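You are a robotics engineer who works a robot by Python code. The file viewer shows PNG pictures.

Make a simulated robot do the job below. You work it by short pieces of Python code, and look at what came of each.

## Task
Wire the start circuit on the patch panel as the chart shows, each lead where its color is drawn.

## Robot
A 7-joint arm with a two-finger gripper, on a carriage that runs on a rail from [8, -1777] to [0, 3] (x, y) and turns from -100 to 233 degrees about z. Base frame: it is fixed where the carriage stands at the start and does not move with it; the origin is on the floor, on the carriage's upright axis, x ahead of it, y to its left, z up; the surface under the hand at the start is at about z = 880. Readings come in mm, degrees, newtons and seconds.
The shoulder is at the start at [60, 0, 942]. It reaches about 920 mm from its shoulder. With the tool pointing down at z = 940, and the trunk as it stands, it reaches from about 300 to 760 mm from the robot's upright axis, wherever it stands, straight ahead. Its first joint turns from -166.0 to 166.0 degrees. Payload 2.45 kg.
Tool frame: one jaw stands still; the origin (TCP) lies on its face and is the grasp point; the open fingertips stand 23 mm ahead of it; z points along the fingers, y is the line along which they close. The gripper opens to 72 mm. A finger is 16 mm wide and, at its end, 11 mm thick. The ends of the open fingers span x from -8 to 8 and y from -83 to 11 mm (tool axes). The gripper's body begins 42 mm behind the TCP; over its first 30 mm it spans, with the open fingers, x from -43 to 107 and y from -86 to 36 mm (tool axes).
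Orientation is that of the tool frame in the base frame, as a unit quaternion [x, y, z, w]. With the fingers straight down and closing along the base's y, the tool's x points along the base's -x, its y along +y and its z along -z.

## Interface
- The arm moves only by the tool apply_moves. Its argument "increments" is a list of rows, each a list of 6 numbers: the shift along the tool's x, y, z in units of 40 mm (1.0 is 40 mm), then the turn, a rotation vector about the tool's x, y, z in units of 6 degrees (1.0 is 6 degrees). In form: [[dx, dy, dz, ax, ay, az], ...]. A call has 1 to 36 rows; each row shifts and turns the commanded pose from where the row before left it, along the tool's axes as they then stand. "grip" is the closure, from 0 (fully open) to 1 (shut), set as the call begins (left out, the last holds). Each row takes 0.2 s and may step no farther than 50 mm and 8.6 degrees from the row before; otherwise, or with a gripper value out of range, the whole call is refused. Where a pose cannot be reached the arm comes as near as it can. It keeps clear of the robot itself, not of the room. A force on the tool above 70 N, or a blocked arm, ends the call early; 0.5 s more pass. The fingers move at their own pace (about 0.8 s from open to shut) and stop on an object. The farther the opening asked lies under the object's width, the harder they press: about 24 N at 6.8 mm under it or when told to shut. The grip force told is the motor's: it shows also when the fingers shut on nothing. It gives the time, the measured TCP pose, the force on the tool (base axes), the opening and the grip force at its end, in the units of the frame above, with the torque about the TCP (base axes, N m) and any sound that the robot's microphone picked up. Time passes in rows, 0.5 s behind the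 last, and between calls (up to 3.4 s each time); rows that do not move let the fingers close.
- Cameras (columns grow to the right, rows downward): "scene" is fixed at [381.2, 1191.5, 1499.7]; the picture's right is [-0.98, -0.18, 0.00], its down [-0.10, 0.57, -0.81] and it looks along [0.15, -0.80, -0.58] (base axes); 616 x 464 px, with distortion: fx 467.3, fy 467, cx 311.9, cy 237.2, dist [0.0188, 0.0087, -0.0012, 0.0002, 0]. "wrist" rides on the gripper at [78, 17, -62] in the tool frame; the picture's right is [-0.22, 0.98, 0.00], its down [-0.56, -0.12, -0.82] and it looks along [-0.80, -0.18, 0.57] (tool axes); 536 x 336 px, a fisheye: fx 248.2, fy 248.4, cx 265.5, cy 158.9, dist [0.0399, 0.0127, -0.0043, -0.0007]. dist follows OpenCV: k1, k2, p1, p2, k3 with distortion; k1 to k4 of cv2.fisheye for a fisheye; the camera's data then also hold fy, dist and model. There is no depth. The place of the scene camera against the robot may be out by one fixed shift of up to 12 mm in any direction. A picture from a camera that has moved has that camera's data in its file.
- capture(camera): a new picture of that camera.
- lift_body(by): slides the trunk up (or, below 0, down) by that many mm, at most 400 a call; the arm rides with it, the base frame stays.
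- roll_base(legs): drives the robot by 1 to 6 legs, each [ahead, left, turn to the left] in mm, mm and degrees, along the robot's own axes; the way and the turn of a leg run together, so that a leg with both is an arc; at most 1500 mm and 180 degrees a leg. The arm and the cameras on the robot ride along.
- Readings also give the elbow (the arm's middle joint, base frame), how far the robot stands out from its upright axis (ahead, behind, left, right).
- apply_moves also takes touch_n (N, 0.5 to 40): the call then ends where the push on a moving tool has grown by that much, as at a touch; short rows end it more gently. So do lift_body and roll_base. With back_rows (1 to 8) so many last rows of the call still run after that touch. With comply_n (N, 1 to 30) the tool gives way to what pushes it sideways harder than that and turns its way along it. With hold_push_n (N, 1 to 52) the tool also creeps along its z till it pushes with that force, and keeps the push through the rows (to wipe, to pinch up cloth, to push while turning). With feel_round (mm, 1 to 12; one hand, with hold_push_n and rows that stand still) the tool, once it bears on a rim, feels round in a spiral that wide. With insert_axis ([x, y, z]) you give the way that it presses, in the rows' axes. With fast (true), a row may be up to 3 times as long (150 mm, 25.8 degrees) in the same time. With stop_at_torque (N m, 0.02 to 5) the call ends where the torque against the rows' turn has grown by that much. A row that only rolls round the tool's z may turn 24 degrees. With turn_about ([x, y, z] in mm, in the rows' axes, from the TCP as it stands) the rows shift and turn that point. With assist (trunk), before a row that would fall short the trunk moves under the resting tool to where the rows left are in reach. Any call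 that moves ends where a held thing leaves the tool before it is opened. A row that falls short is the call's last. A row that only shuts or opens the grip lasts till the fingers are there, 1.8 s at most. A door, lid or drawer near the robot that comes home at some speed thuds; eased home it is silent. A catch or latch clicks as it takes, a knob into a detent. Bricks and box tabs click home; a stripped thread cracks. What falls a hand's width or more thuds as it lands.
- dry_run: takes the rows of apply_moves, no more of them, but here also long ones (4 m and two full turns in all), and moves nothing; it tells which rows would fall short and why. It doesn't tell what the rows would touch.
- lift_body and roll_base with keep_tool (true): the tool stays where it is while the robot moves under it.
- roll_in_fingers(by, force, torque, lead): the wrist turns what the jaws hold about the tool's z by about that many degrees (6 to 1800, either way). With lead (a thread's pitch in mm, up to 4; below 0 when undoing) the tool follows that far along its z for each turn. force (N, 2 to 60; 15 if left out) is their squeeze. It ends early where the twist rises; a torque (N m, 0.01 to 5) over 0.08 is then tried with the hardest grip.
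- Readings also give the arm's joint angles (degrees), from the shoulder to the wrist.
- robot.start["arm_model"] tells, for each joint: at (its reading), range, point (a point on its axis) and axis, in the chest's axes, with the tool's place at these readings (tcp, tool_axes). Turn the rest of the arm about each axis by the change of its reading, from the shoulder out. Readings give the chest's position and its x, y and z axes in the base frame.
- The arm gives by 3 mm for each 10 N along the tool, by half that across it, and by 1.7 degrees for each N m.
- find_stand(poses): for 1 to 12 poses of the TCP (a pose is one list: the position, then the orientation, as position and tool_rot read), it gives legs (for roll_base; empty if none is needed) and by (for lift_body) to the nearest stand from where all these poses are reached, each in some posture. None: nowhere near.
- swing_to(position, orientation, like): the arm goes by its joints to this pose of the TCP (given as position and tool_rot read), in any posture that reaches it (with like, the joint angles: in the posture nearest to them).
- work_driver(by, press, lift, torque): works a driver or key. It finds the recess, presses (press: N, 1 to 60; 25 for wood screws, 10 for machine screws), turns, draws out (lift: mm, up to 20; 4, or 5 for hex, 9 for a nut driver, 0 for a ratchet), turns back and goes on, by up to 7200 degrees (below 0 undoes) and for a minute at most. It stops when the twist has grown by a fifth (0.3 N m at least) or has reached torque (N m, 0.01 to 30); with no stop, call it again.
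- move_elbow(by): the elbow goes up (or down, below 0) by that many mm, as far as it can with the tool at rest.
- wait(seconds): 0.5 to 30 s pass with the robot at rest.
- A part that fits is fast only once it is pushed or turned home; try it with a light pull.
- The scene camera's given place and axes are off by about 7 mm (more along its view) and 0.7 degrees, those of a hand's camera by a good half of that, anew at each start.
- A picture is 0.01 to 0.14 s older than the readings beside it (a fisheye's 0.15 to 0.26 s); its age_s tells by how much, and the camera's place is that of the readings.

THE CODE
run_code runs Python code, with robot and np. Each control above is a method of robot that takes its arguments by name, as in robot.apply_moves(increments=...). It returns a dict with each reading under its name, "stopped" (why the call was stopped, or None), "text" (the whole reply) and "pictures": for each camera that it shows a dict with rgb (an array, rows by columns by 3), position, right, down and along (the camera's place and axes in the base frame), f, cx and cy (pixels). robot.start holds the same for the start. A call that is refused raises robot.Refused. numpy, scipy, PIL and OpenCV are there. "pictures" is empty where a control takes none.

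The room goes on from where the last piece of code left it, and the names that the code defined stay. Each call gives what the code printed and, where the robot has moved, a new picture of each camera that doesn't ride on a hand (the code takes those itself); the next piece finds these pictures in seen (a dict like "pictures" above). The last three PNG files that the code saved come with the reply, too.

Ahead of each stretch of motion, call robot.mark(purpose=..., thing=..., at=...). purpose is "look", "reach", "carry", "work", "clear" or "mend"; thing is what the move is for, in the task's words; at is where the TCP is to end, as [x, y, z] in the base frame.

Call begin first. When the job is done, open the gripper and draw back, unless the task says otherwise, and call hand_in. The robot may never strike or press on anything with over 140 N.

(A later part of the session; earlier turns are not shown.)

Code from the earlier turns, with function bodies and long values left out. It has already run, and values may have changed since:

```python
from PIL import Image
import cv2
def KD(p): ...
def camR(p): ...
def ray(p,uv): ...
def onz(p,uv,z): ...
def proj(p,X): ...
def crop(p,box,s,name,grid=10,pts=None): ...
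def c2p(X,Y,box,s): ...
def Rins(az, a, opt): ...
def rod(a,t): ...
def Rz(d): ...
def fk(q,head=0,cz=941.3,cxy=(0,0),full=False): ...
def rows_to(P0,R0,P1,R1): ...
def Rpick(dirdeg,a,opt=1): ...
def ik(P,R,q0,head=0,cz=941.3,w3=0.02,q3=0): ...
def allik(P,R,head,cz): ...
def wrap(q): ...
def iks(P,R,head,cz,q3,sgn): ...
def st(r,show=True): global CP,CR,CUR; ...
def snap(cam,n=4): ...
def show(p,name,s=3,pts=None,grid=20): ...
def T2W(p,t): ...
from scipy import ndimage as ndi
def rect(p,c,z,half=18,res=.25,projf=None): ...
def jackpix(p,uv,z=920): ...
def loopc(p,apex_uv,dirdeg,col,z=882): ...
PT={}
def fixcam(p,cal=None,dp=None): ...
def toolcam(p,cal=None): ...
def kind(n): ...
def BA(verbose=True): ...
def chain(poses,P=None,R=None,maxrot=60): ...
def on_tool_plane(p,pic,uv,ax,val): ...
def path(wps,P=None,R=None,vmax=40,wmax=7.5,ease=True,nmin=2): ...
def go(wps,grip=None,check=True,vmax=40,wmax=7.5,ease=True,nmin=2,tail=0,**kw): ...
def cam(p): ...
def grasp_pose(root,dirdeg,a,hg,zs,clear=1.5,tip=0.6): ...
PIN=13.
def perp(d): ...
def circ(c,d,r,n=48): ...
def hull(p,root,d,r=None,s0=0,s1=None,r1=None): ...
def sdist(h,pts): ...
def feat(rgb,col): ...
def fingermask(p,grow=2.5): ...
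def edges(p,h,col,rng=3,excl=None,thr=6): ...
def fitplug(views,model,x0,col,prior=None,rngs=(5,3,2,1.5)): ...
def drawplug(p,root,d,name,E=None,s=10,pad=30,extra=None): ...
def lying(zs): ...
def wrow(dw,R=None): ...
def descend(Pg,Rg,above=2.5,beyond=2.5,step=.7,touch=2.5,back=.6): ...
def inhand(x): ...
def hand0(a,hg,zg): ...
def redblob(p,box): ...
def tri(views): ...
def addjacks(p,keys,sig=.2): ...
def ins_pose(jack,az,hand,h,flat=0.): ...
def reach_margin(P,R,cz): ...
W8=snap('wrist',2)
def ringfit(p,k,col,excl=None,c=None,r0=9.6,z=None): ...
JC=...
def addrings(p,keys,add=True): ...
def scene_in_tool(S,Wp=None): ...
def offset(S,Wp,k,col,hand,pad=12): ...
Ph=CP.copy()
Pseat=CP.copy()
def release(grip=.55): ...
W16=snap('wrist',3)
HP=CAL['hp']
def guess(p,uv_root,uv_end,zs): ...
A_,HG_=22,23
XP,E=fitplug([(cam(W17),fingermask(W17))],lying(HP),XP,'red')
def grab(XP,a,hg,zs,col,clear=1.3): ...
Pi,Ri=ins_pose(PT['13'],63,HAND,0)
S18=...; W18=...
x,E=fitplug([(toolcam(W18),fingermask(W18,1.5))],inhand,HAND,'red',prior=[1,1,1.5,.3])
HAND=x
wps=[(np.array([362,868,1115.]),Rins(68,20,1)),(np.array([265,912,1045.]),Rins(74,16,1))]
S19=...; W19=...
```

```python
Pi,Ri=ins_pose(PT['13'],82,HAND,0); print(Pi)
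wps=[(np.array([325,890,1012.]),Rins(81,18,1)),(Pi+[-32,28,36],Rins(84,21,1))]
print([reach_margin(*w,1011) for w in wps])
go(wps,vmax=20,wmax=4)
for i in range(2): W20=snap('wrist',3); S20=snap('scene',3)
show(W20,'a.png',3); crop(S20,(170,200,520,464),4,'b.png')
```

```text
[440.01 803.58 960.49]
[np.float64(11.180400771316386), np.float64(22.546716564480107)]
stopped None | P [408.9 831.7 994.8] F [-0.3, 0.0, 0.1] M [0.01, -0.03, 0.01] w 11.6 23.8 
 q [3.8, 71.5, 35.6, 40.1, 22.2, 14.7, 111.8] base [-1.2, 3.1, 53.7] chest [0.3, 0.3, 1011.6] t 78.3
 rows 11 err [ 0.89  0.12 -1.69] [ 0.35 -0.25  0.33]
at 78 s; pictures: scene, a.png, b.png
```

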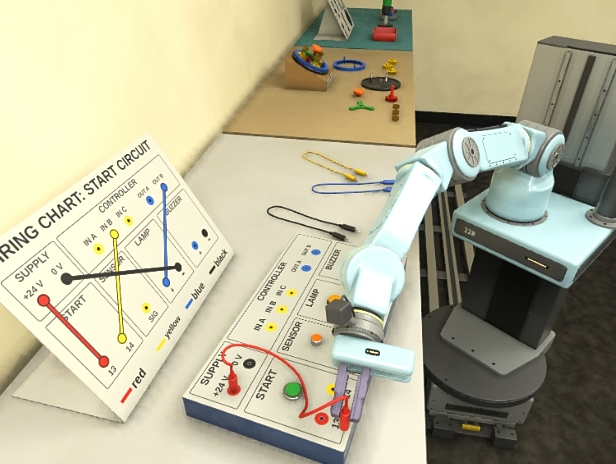

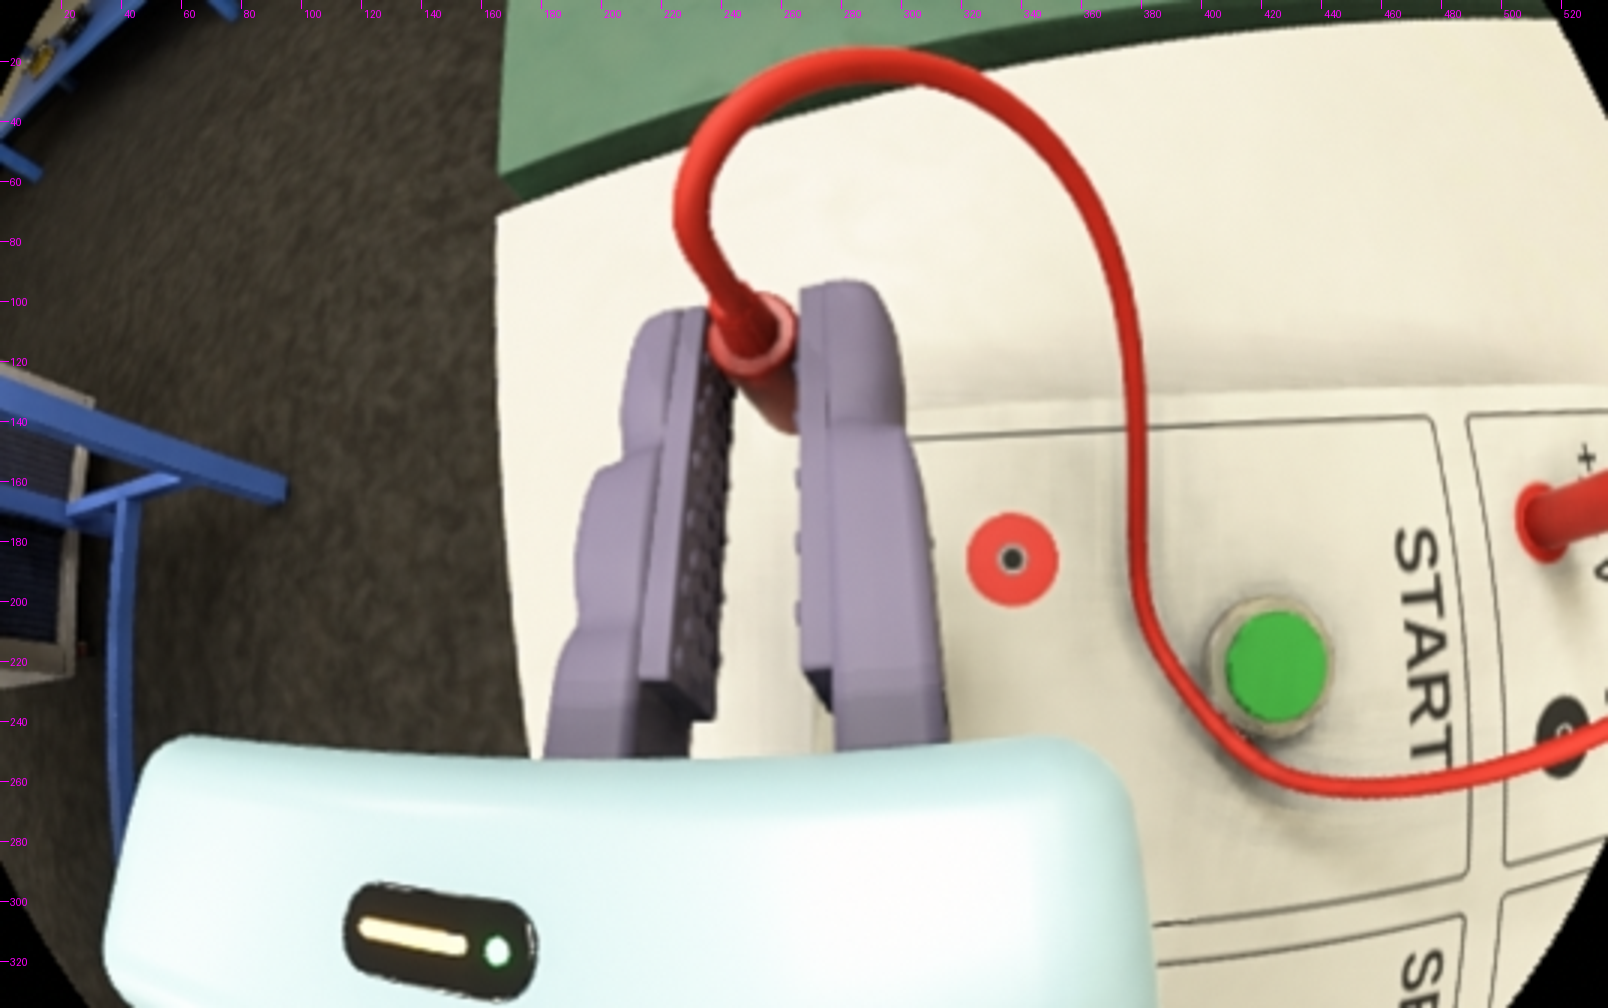

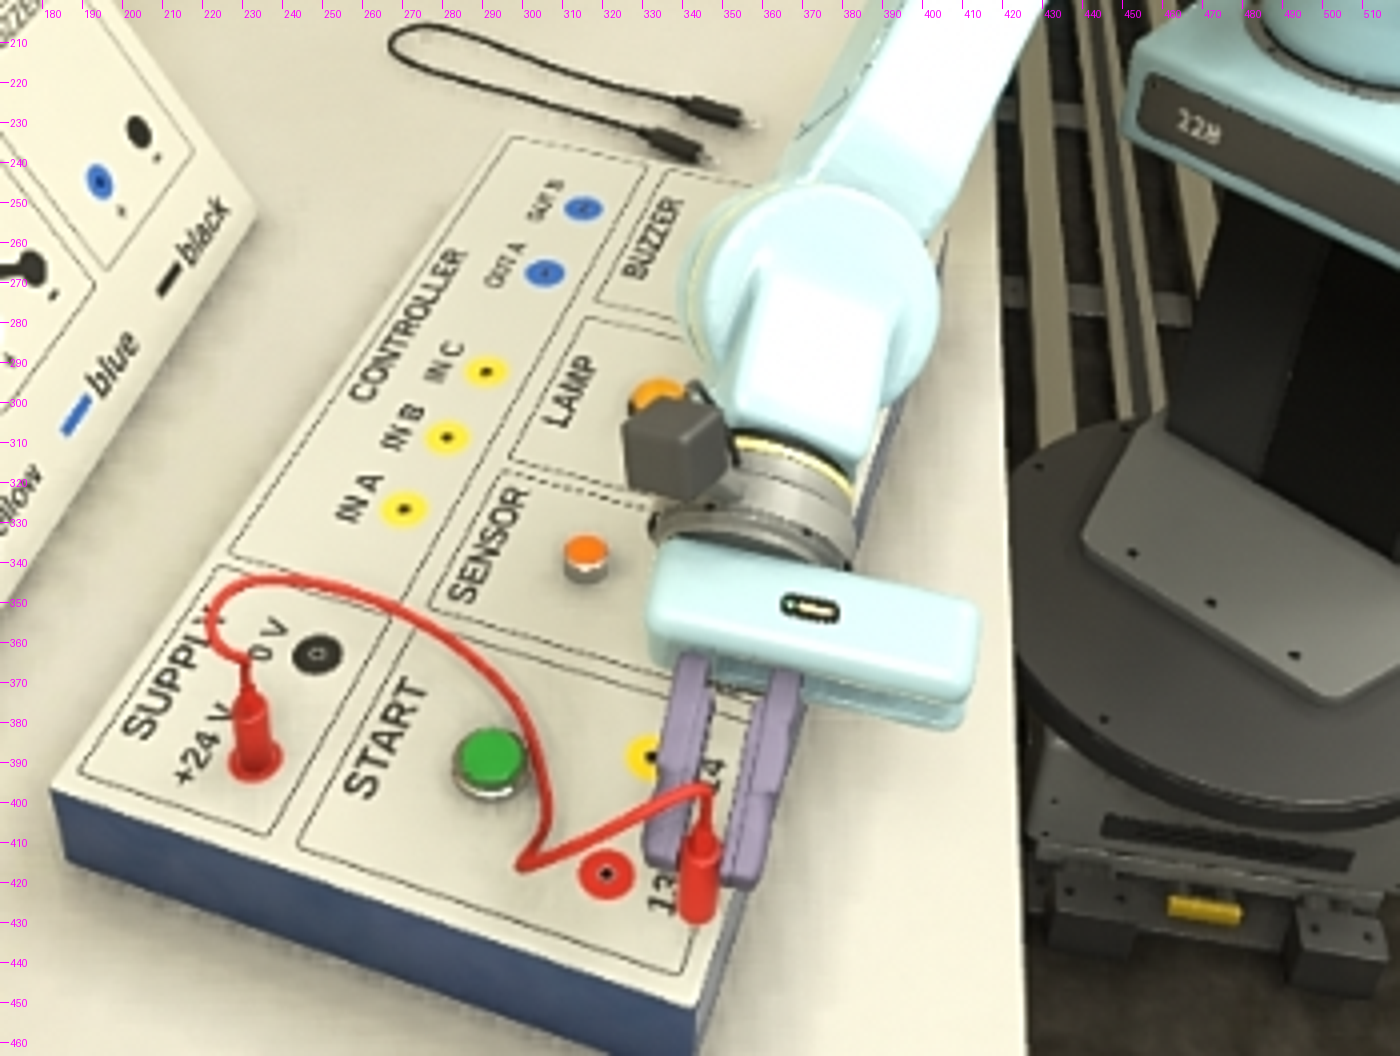

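```python
def aim(Wp,k,col,hand,extra=()):
    """jack and held plug as seen in this picture (pose as read)"""
    c=fixcam(Wp); t=toolcam(Wp); Rt=camR(c)@camR(t).T; Pt=c['position']-Rt@t['position']
    X,r,n=ringfit(Wp,k,JC[k],fingermask(Wp),c,r0=9.3); print(k,'seen',X,'-fit',X-PT[k],'r',round(r,2),n)
    x,E=fitplug([(t,fingermask(Wp,1.5))],inhand,hand,col,prior=[.7,.7,1.5,.3])
    root,d=inhand(x); drawplug(c,Pt+Rt@root,Rt@d,'a.png',E[0],pad=75,extra=[circ(X,np.array([0,0,1.]),9.3),circ(X,np.array([0,0,1.]),2)])
    return x,X+(Wp['P']-Pt)*[1,1,0]
HAND0=np.array([-21.33,29.02,22,-5.8])
HAND,XJ=aim(W20,'13','red',HAND0); print(HAND,XJ)
Pi,Ri=ins_pose(XJ,82,HAND,0)
go([(Pi+[-12,10,27],Ri),(Pi+[0,0,18],Ri)],vmax=10,wmax=2,tail=1)
W21=snap('wrist',3); S21=snap('scene',3)
def check(S,Wp,k,col,hand,others=()):
    c=fixcam(Wp); t=toolcam(Wp); Rt=camR(c)@camR(t).T; Pt=c['position']-Rt@t['position']; ds=[]
    for kk in (k,)+tuple(others):
        try:
            X,r,n=ringfit(Wp,kk,JC[kk],fingermask(Wp,1.5),c,r0=9.3); print(kk,X-PT[kk],round(r,2),n); ds.append(((X-PT[kk]),n))
        except Exception as e: print(kk,'not seen')
    dd=sum(a*n for a,n in ds)/sum(n for a,n in ds) if ds else np.zeros(3)
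    root,d=inhand(hand); rw=Pt+Rt@root; dw=Rt@d; off=rw+PIN*dw-(PT[k]+dd); print('tip-jack',off,'axis',dw)
    up=np.array([0,0,1.])
    a=drawplug(c,rw,dw,None,pad=25,extra=[circ(PT[k]+dd,up,9.3),circ(PT[k]+dd,up,2)]); b=drawplug(cam(S),rw-dd,dw,None,pad=10,extra=[circ(PT[k],up,9.3),circ(PT[k],up,2)])
    im=Image.new('RGB',(1600,800)); im.paste(a.resize((800,800)),(0,0)); im.paste(b.resize((800,800)),(800,0)); im.save('b.png'); return off
off=check(S21,W21,'13','red',HAND); show(W21,'c.png',2)
```

```text
13 seen [438.07 820.66 929.73] -fit [ 1.47 -1.84  0.  ] r 9.28 94
fit [-21.45  28.81  22.61  -5.94] r 6.0 sd [0.49 0.44 0.49 0.17 0.07] n [35] rms px 0.09
[-21.45  28.81  22.61  -5.94] [437.76 820.86 929.73]
stopped None | P [441.5 802.9 978.1] F [-0.3, 0.4, -0.4] M [-0.01, -0.05, 0.01] w 11.6 23.9 
 q [8.2, 70.2, 35.9, 45.9, 23.4, 12.3, 111.3] base [-1.2, 3.1, 53.7] chest [0.3, 0.3, 1011.6] t 79.9
 rows 7 err [ 0.41  1.03 -0.51] [-0.31 -0.   -0.3 ]
13 [ 1.19 -0.34  0.  ] 9.38 22
tip-jack [ 1.07 -0.86  5.15] axis [ 0.   -0.01 -1.  ]
at 80 s; pictures: scene, a.png, b.png, c.png
```

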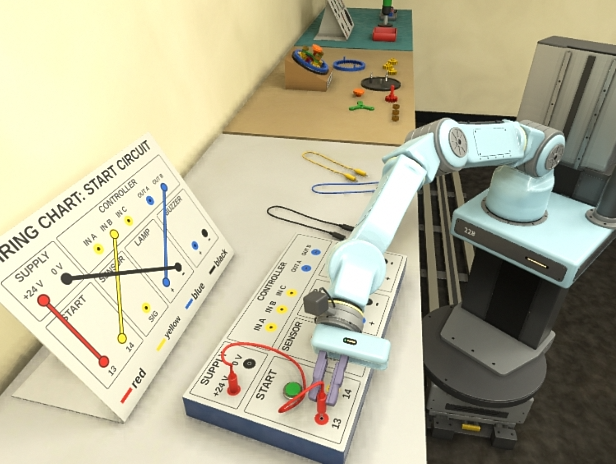

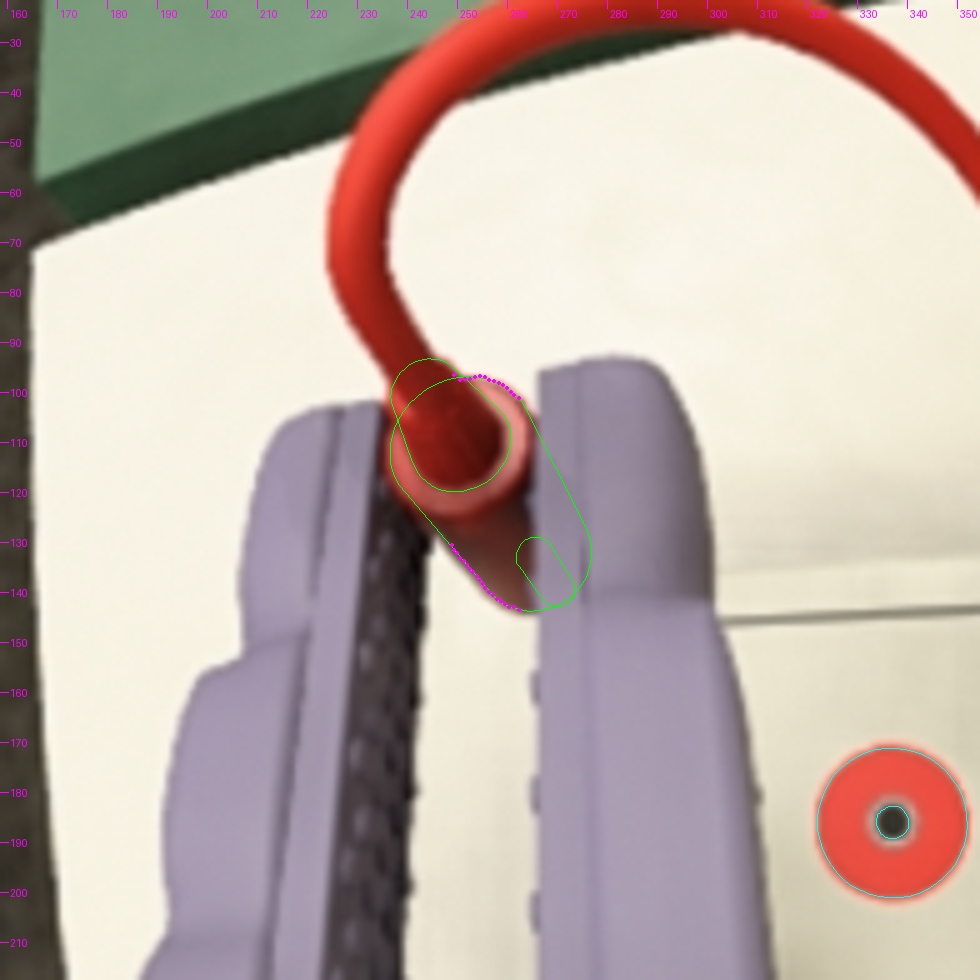

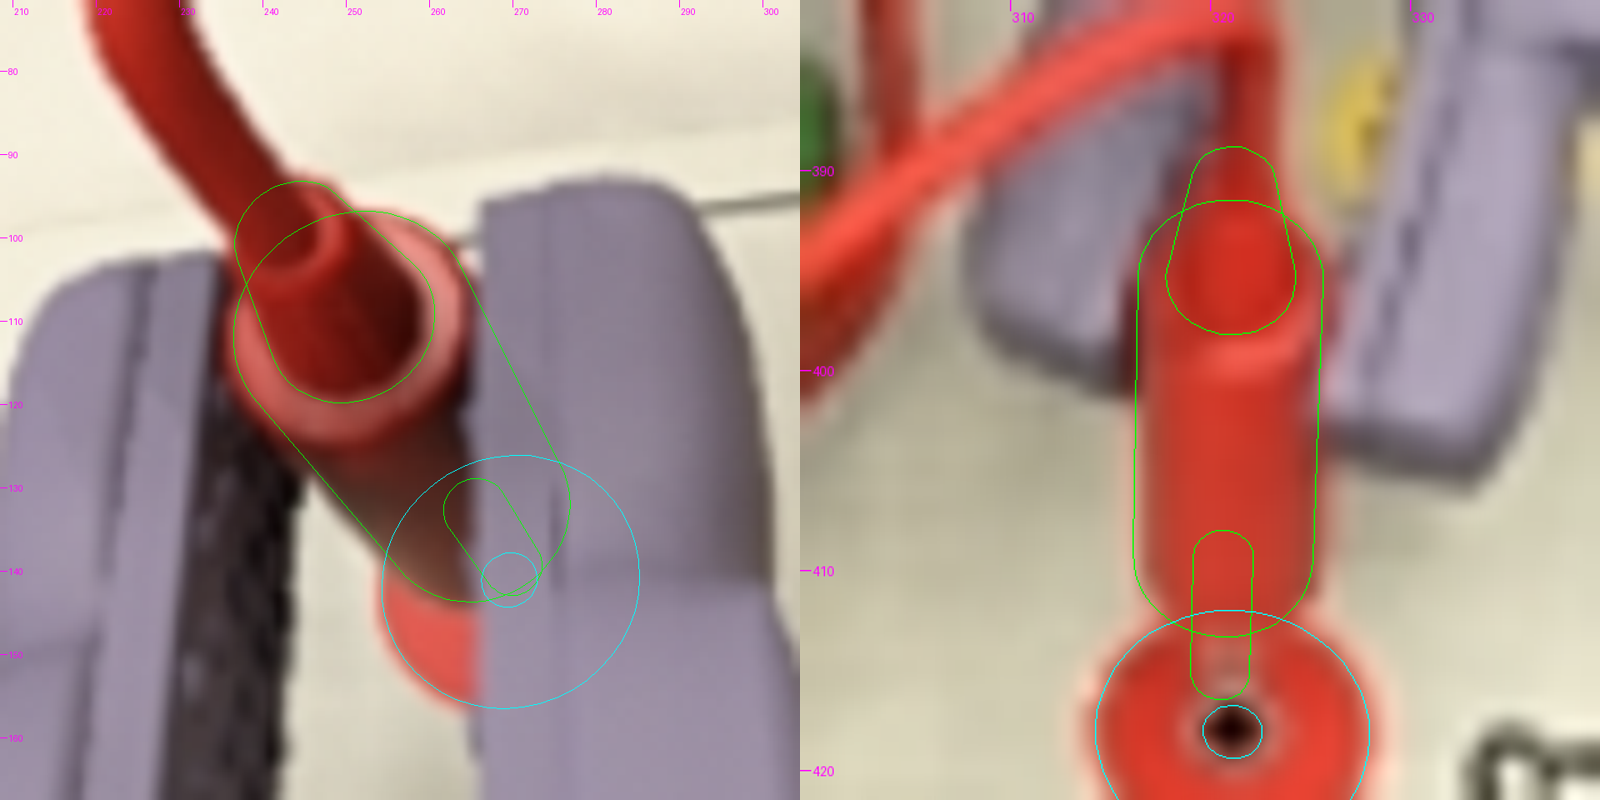

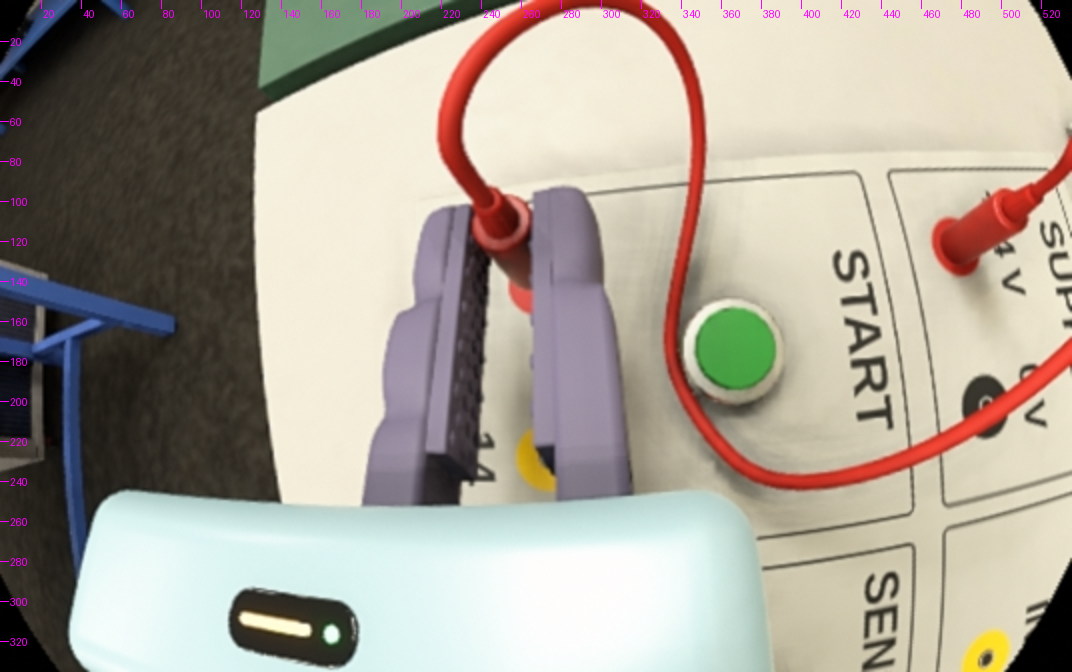

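```python
def heard(r): return [l for l in r['text'].split('\n') if 'heard' in l]
def insert(corr,gap,thing):
    """gap: pin tip above the panel now"""
    global Ph,Pseat
    Ph=CP.copy(); robot.mark(purpose='work',thing=thing,at=[float(v) for v in CP+[corr[0],corr[1],-gap-PIN]])
    rows=[wrow([corr[0]/2,corr[1]/2,-1.2])]*2+[wrow([0,0,-1.0])]*int(gap+5)
    r=st(robot.apply_moves(increments=rows,touch_n=4)); depth=Ph[2]-CP[2]-gap; print('depth',round(depth,1),heard(r))
    if depth<3: print('NOT IN THE HOLE'); return False
    ax=[float(v) for v in CR.T@np.array([0,0,-1.])]
    r=st(robot.apply_moves(increments=[[0.]*6]*10,hold_push_n=20,insert_axis=ax)); depth=Ph[2]-CP[2]-gap; print('depth',round(depth,1),heard(r)); Pseat=CP.copy()
    return bool(heard(r))
ok=insert([-.8,.5],5.2,'red lead into 13'); print(ok)
W22=snap('wrist',3); S22=snap('scene',3); off=check(S22,W22,'13','red',HAND)
```

```text
stopped stopped in row 12: the force on the tool changed by as much as was asked; the commanded pose now lies on the row's line, as far along as the tool got | P [440.4 804.2 967.3] F [0.0, 0.5, -1.8] M [-0.05, 0.01, -0.03] w 11.6 23.6 
 q [8.4, 71.2, 36.7, 46.0, 23.6, 11.5, 110.4] base [-1.2, 3.1, 53.7] chest [0.4, 0.4, 1011.6] t 82.9
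depth 5.6 []
stopped None | P [440.3 801.6 959.3] F [-1.3, 0.2, 20.0] M [0.29, 0.12, 0.04] w 11.6 24.5 
 q [9.5, 72.9, 40.4, 46.3, 23.8, 9.4, 107.9] base [-1.2, 3.1, 53.7] chest [0.1, -2.2, 1012.2] t 85.1
depth 13.6 ['heard: snap']
True
13 [-0.53 -1.9   0.  ] 8.64 31
tip-jack [  0.74   1.05 -13.68] axis [-0.    0.02 -1.  ]
at 85 s; pictures: scene, b.png
```

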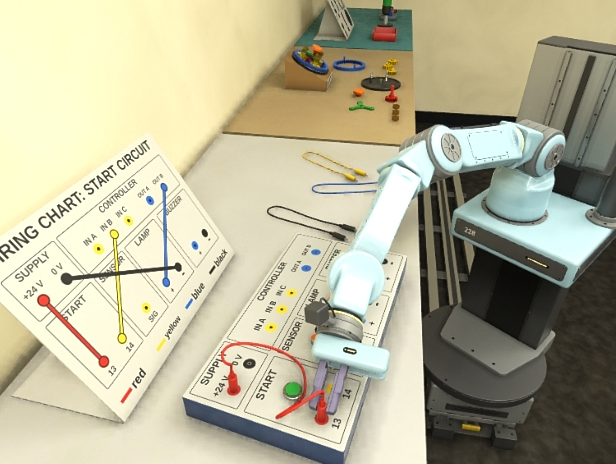

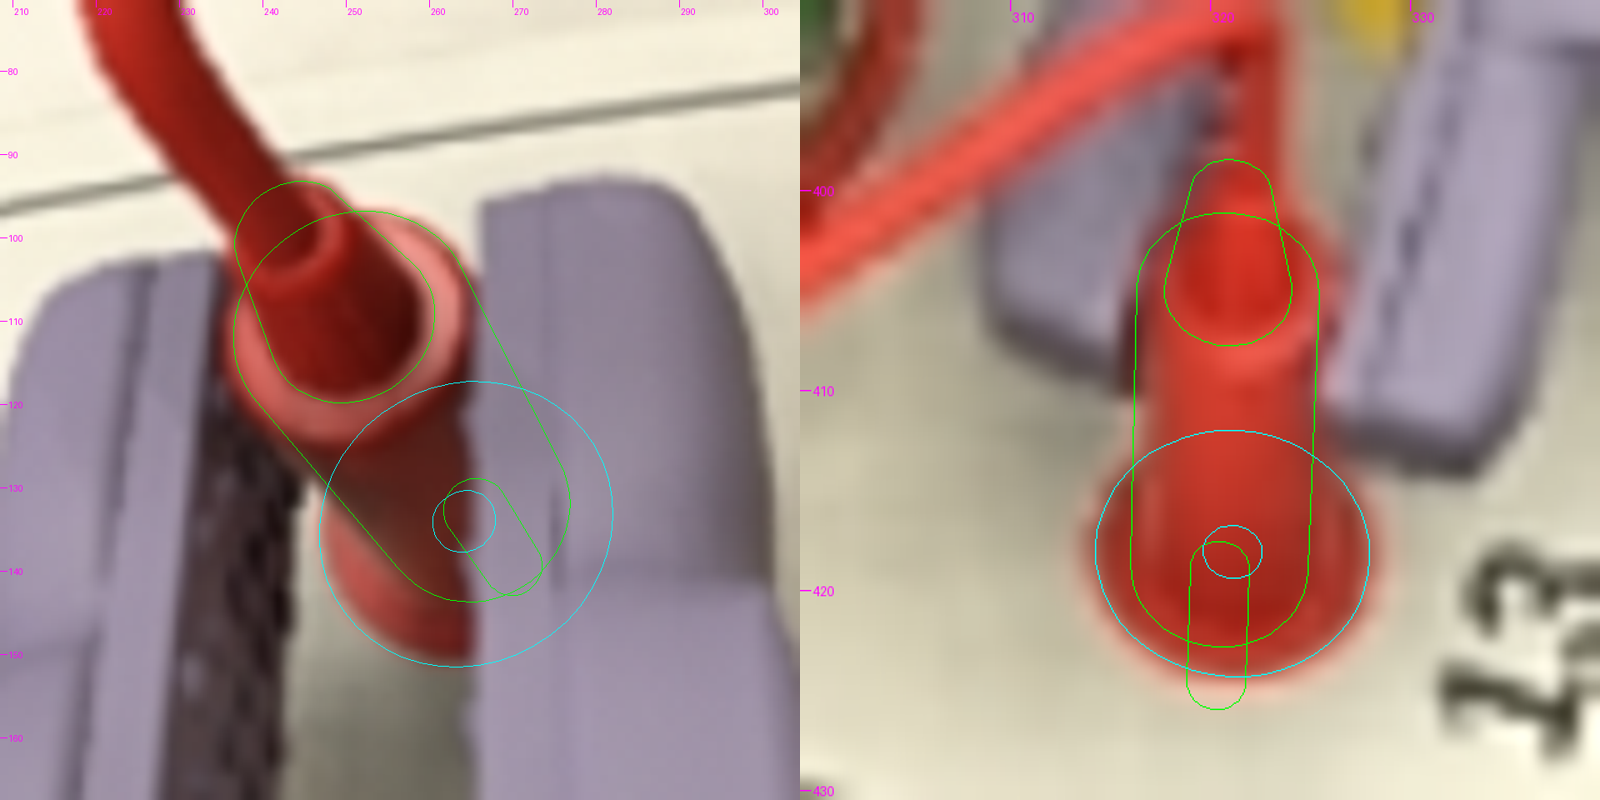

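```python
def pull(k=.58):
    F0=CUR['ft_force'][2]; up=k*(F0+3.5)
    r=st(robot.apply_moves(increments=[wrow([0,0,up/8])]*8+[[0.]*6]*2)); F=r['ft_force'][2]; print('rise',CP[2]-Pseat[2],'k',up/(F0-F),heard(r))
    if F>-2.5 and CP[2]-Pseat[2]<2:
        u2=min(4,up/(F0-F)*(F+4)); r=st(robot.apply_moves(increments=[wrow([0,0,u2/2])]*2+[[0.]*6]*1)); print('rise',CP[2]-Pseat[2],heard(r))
pull()
W23=snap('wrist',3); S23=snap('scene',3)
Image.fromarray(np.hstack([np.array(crop(W,(225,85,345,245),5,None)) for W in (W22,W23)])).save('a.png')
show(W23,'b.png',3); crop(S23,(190,310,360,440),8,'c.png')
```

```text
stopped None | P [439.8 803.6 961.5] F [0.3, -2.8, -1.5] M [-0.1, -0.01, -0.01] w 11.6 23.3 
 q [8.4, 71.8, 36.9, 45.8, 24.3, 11.2, 109.7] base [-1.2, 3.1, 53.7] chest [0.6, -0.0, 1011.3] t 87.2
rise 2.2000000000000455 k 0.633953488372093 []
at 87 s; pictures: scene, a.png, b.png, c.png
```

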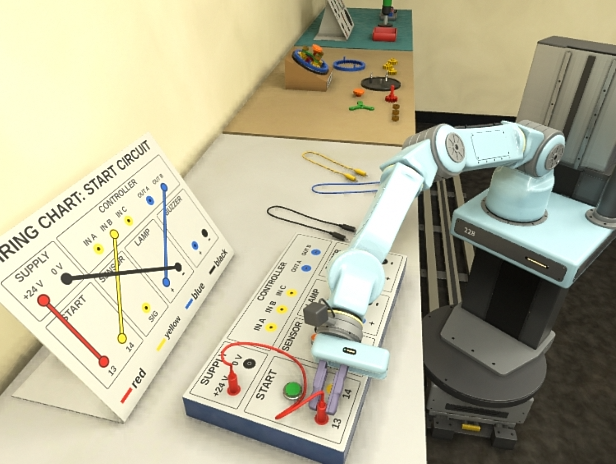

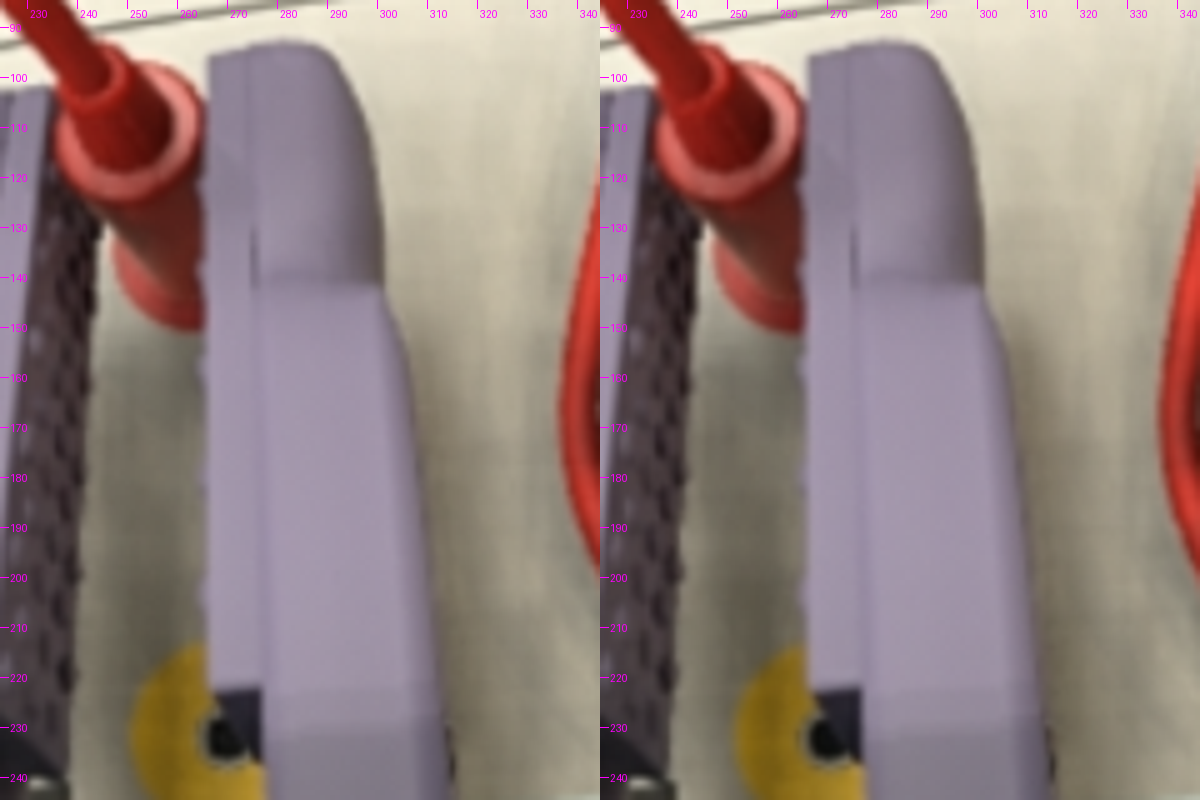

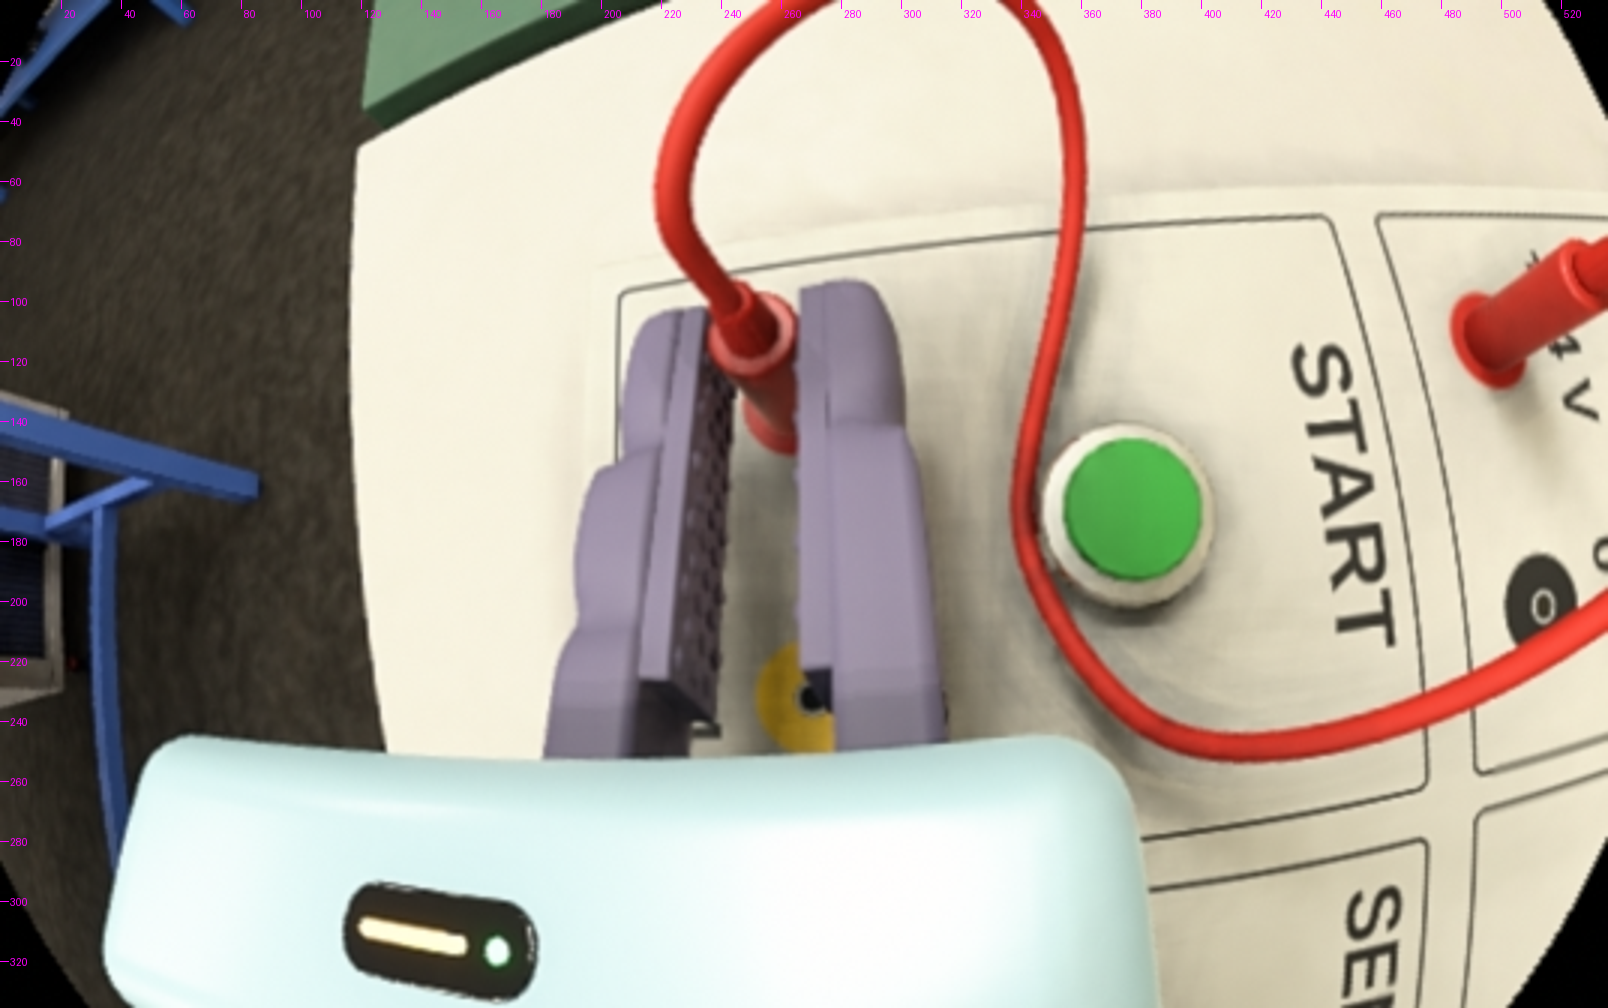

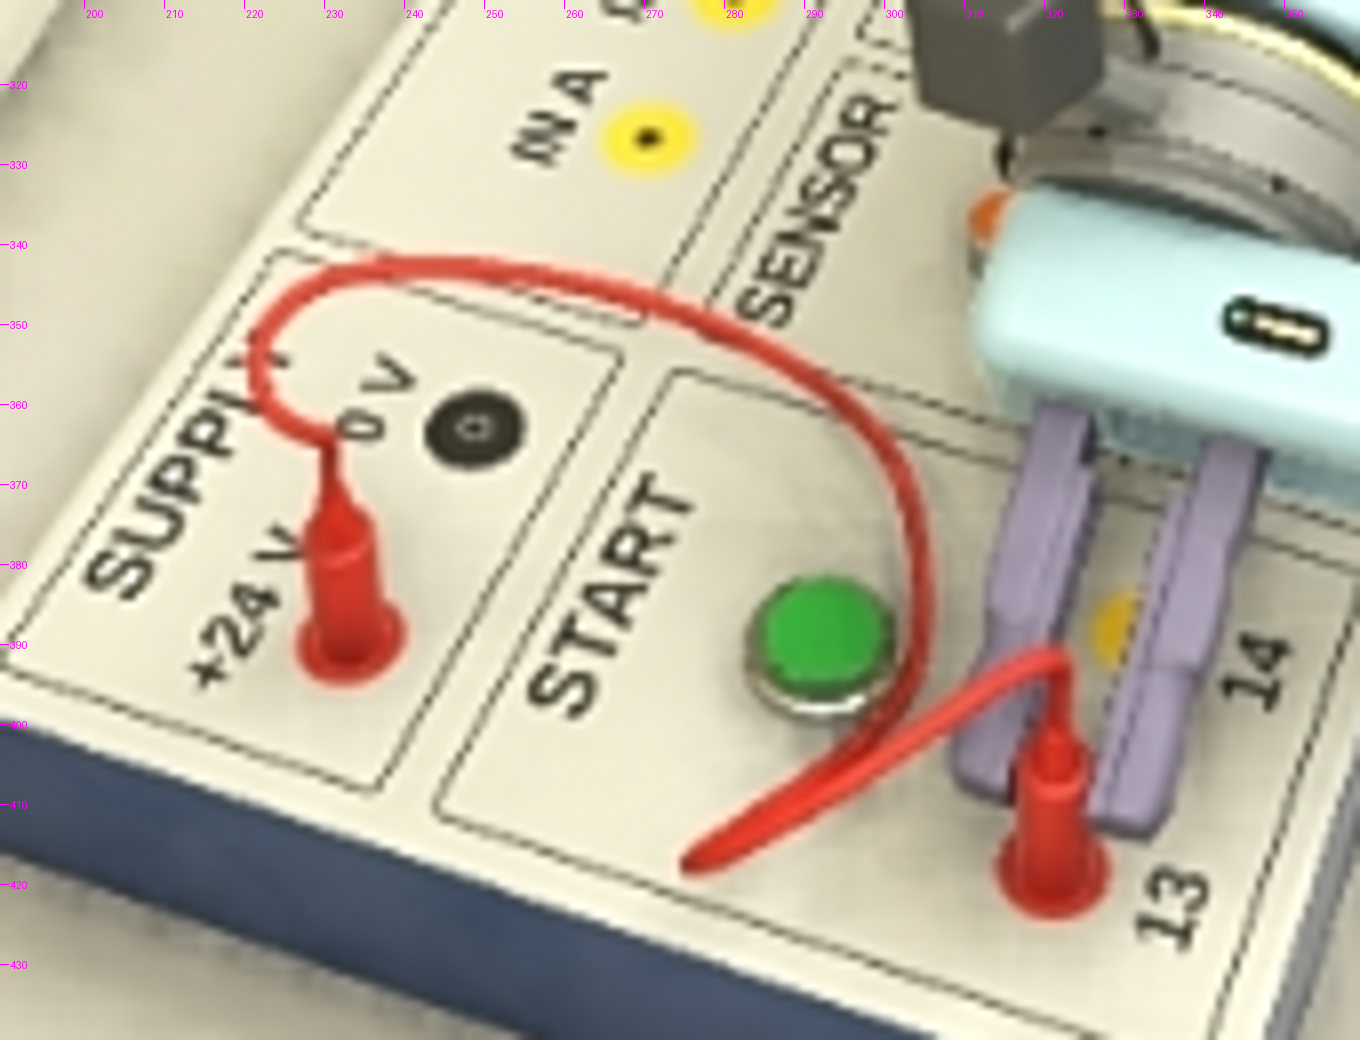

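```python
r=st(robot.apply_moves(increments=[wrow([0,0,1.])]*2+[[0.]*6]*1)); print(heard(r))
W24=snap('wrist',3)
def shift(Wa,Wb,box):
    x0,y0,x1,y1=box; a=cv2.cvtColor(Wa['rgb'],cv2.COLOR_RGB2GRAY)[y0:y1,x0:x1].astype(np.float32); b=cv2.cvtColor(Wb['rgb'],cv2.COLOR_RGB2GRAY)[y0:y1,x0:x1].astype(np.float32)
    M=np.eye(2,3,dtype=np.float32); cv2.findTransformECC(a,b,M,cv2.MOTION_TRANSLATION); return M[:,2]
print('ring shift px',shift(W22,W24,(245,128,265,158)))
def curve3d(S,Wp,uvs,col,zr=(930,1040)):
    F=ndi.gaussian_filter(feat(Wp['rgb'],col),1.5); zs=np.arange(*zr,.5); out=[]
    for uv in uvs:
        X=np.array([onz(cam(S),uv,z) for z in zs]); q=proj(cam(Wp),X); v=ndi.map_coordinates(F,[q[:,1],q[:,0]],order=1,cval=-99)
        from scipy.signal import find_peaks
        pk,_=find_peaks(v,height=50,prominence=30); print(np.round(uv),[X[i].round().tolist() for i in pk])
uvs=[c2p(*q,(190,310),8) for q in [(258,360),(330,272),(450,268),(550,280),(650,302),(750,345),(850,410),(905,490),(925,590),(900,700)]]
curve3d(S23,W23,uvs,'red'); print(PT['0V'],PT['14'])
```

```text
stopped None | P [439.7 803.8 961.6] F [2.7, -1.9, -6.5] M [-0.18, -0.08, -0.04] w 11.6 24.4 
 q [8.2, 71.6, 36.5, 46.0, 24.4, 11.2, 110.0] base [-1.2, 3.1, 53.7] chest [0.8, 0.4, 1011.2] t 87.9
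[]
ring shift px [0.34 0.14]
[222. 354.] []
[231. 344.] []
[246. 343.] []
[258. 344.] []
[271. 347.] [[520.0, 758.0, 982.0]]
[283. 353.] [[504.0, 753.0, 968.0], [496.0, 783.0, 1004.0]]
[296. 361.] [[486.0, 752.0, 954.0]]
[303. 371.] [[474.0, 759.0, 942.0], [466.0, 798.0, 991.0]]
[305. 383.] []
[302. 397.] []
[558.74 749.63 929.73] [427.68 773.28 929.73]
at 88 s; pictures: scene
```

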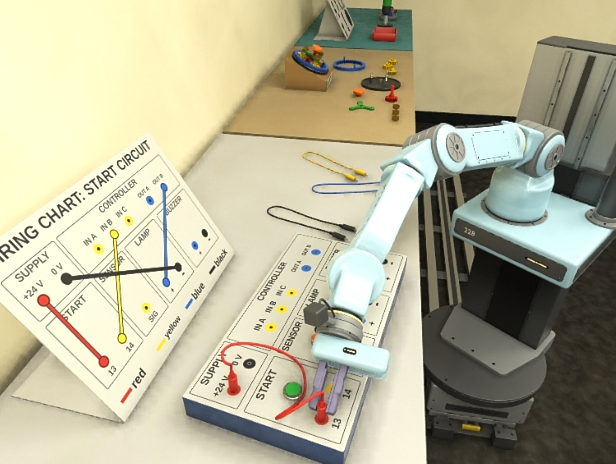

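```python
HT=879.9
BK={}
for nm,g in (('far',[438,300,160]),('near',[458,338,158])):
    x,E=fitplug([(cam(W16),fingermask(W16)),(cam(S19),None),(cam(W8),fingermask(W8))],lying(HT),g,'blk'); BK[nm]=x
    im=drawplug(cam(W16),*lying(HT)(x),'a.png' if nm=='far' else 'b.png',E[0])
drawplug(cam(S19),*lying(HT)(BK['far']),'c.png',pad=15)
A_,HG_=24,22.5
Pg,Rg,zg=grasp_pose(BK['far'],BK['far'][2],A_,HG_,HT); print(Pg)
azk=BK['far'][2]-180
wps=[(CP-CR[:,2]*30+[0,0,8]+CR[:,1]*1,CR),(np.array([425,690,1060.]),Rins(70,38,1)),(np.array([435,480,1110.]),Rins(30,78,1)),(Pg+[12,22,95],Rins(azk+5,103,1)),(Pg+[0,0,20],Rg)]
rows,poses=path(wps,vmax=36,wmax=7.5); print(len(rows),robot.dry_run(increments=rows[:36])['text'])
print(robot.dry_run(increments=chain(poses[1::2]+[poses[-1],(Pg,Rg)]))['text'])
```

```text
fit [441.29 296.44 159.81] r 5.39 sd [0.22 0.26 0.94 0.09] n [52, 32, 36] rms px 0.25
fit [460.1  335.59 153.09] r 5.67 sd [0.25 0.29 0.93 0.11] n [40, 33, 37] rms px 0.31
[467.71 278.74 904.77]
23 every row is in reach
every row is in reach
at 88 s; pictures: scene, a.png, b.png, c.png
```

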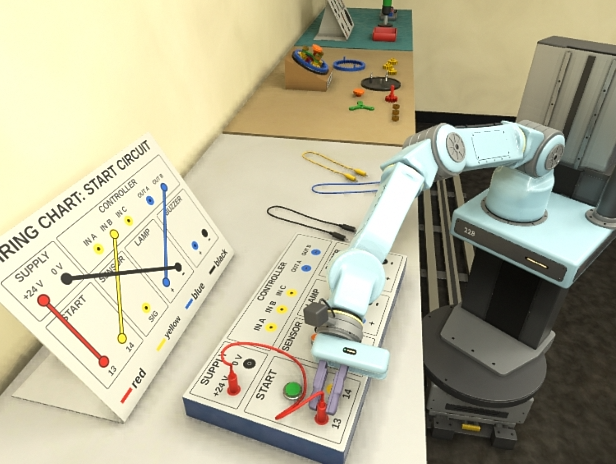

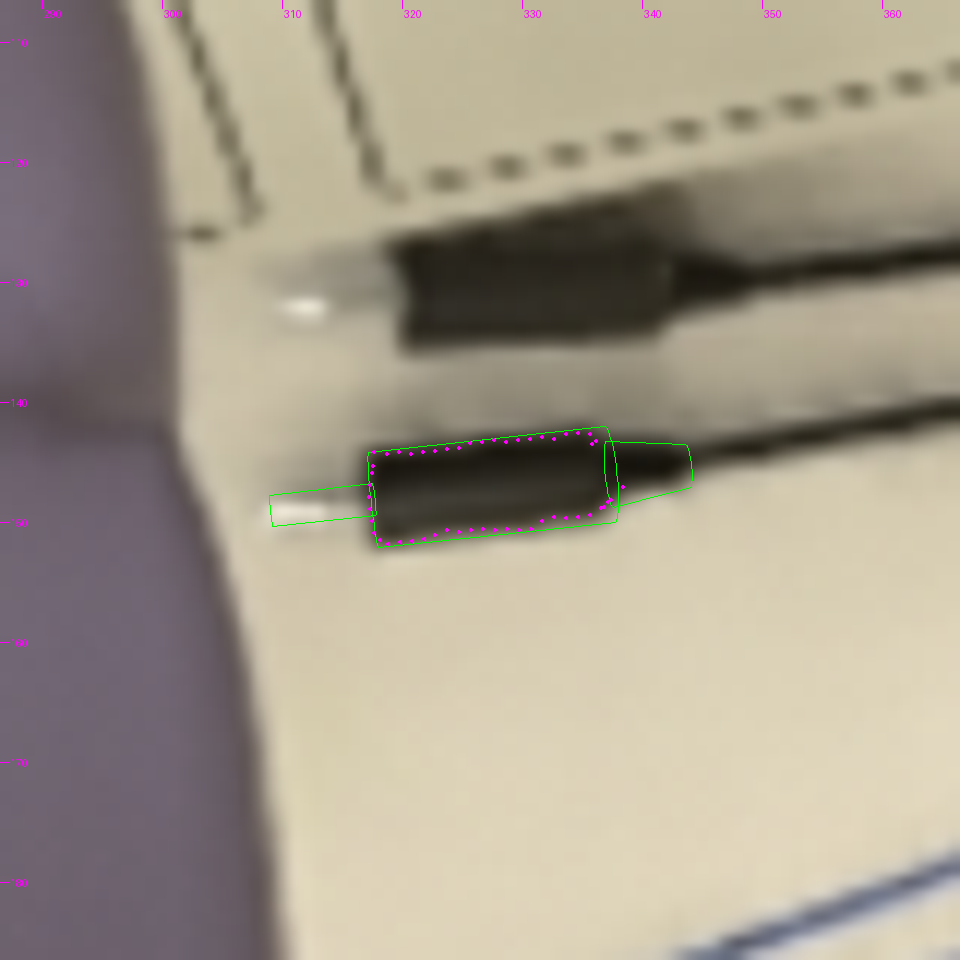

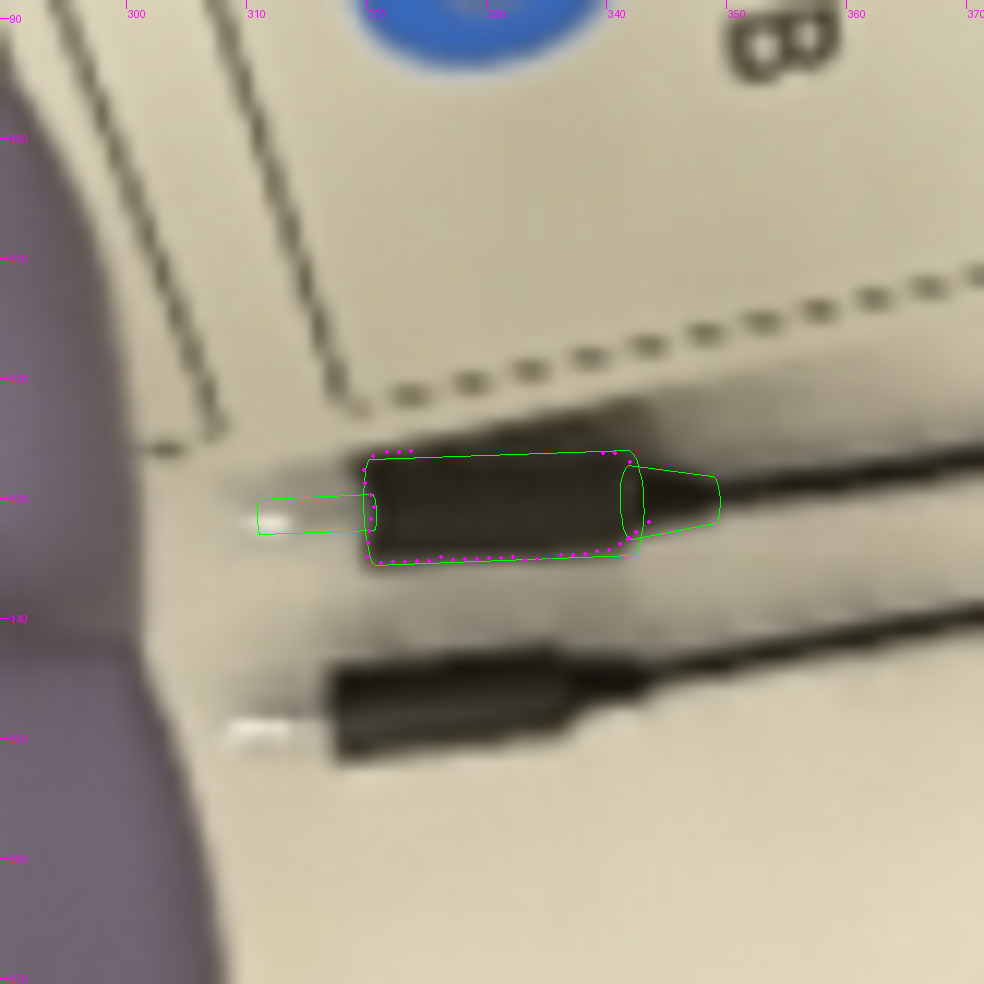

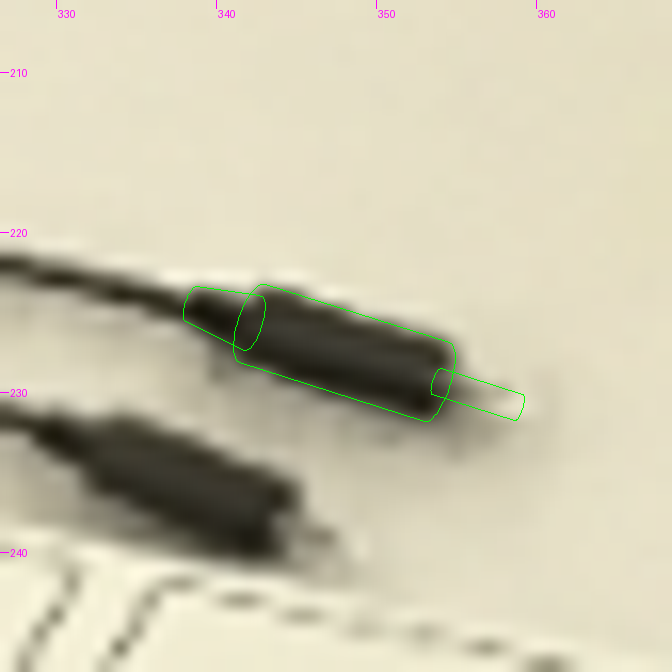

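```python
release(.66)
robot.mark(purpose='reach',thing='black lead',at=[float(v) for v in Pg])
wps[0]=(CP-CR[:,2]*30+[0,0,8]+CR[:,1]*.5,CR)
go(wps,vmax=36,wmax=7.5)
W25=snap('wrist',3); S25=snap('scene',3)
XP,E=fitplug([(cam(W25),fingermask(W25))],lying(HT),BK['far'],'blk'); drawplug(cam(W25),*lying(HT)(XP),'a.png',E[0]); show(W25,'b.png',2)
```

```text
stopped None | P [466.  277.4 924.3] F [-0.3, 0.0, -0.7] M [-0.02, 0.01, -0.02] w 24.8 0.0 
 q [-1.7, 52.0, -53.6, 97.0, 20.9, 97.5, 153.6] base [-1.2, 3.1, 53.7] chest [0.7, 0.2, 1011.1] t 94.5
 rows 23 err [-1.71 -1.34 -0.47] [ 0.12 -0.1  -0.21]
fit [441.26 297.02 160.51] r 6.08 sd [0.1  0.06 0.16 0.02] n [111] rms px 0.36
at 95 s; pictures: scene, a.png, b.png
```

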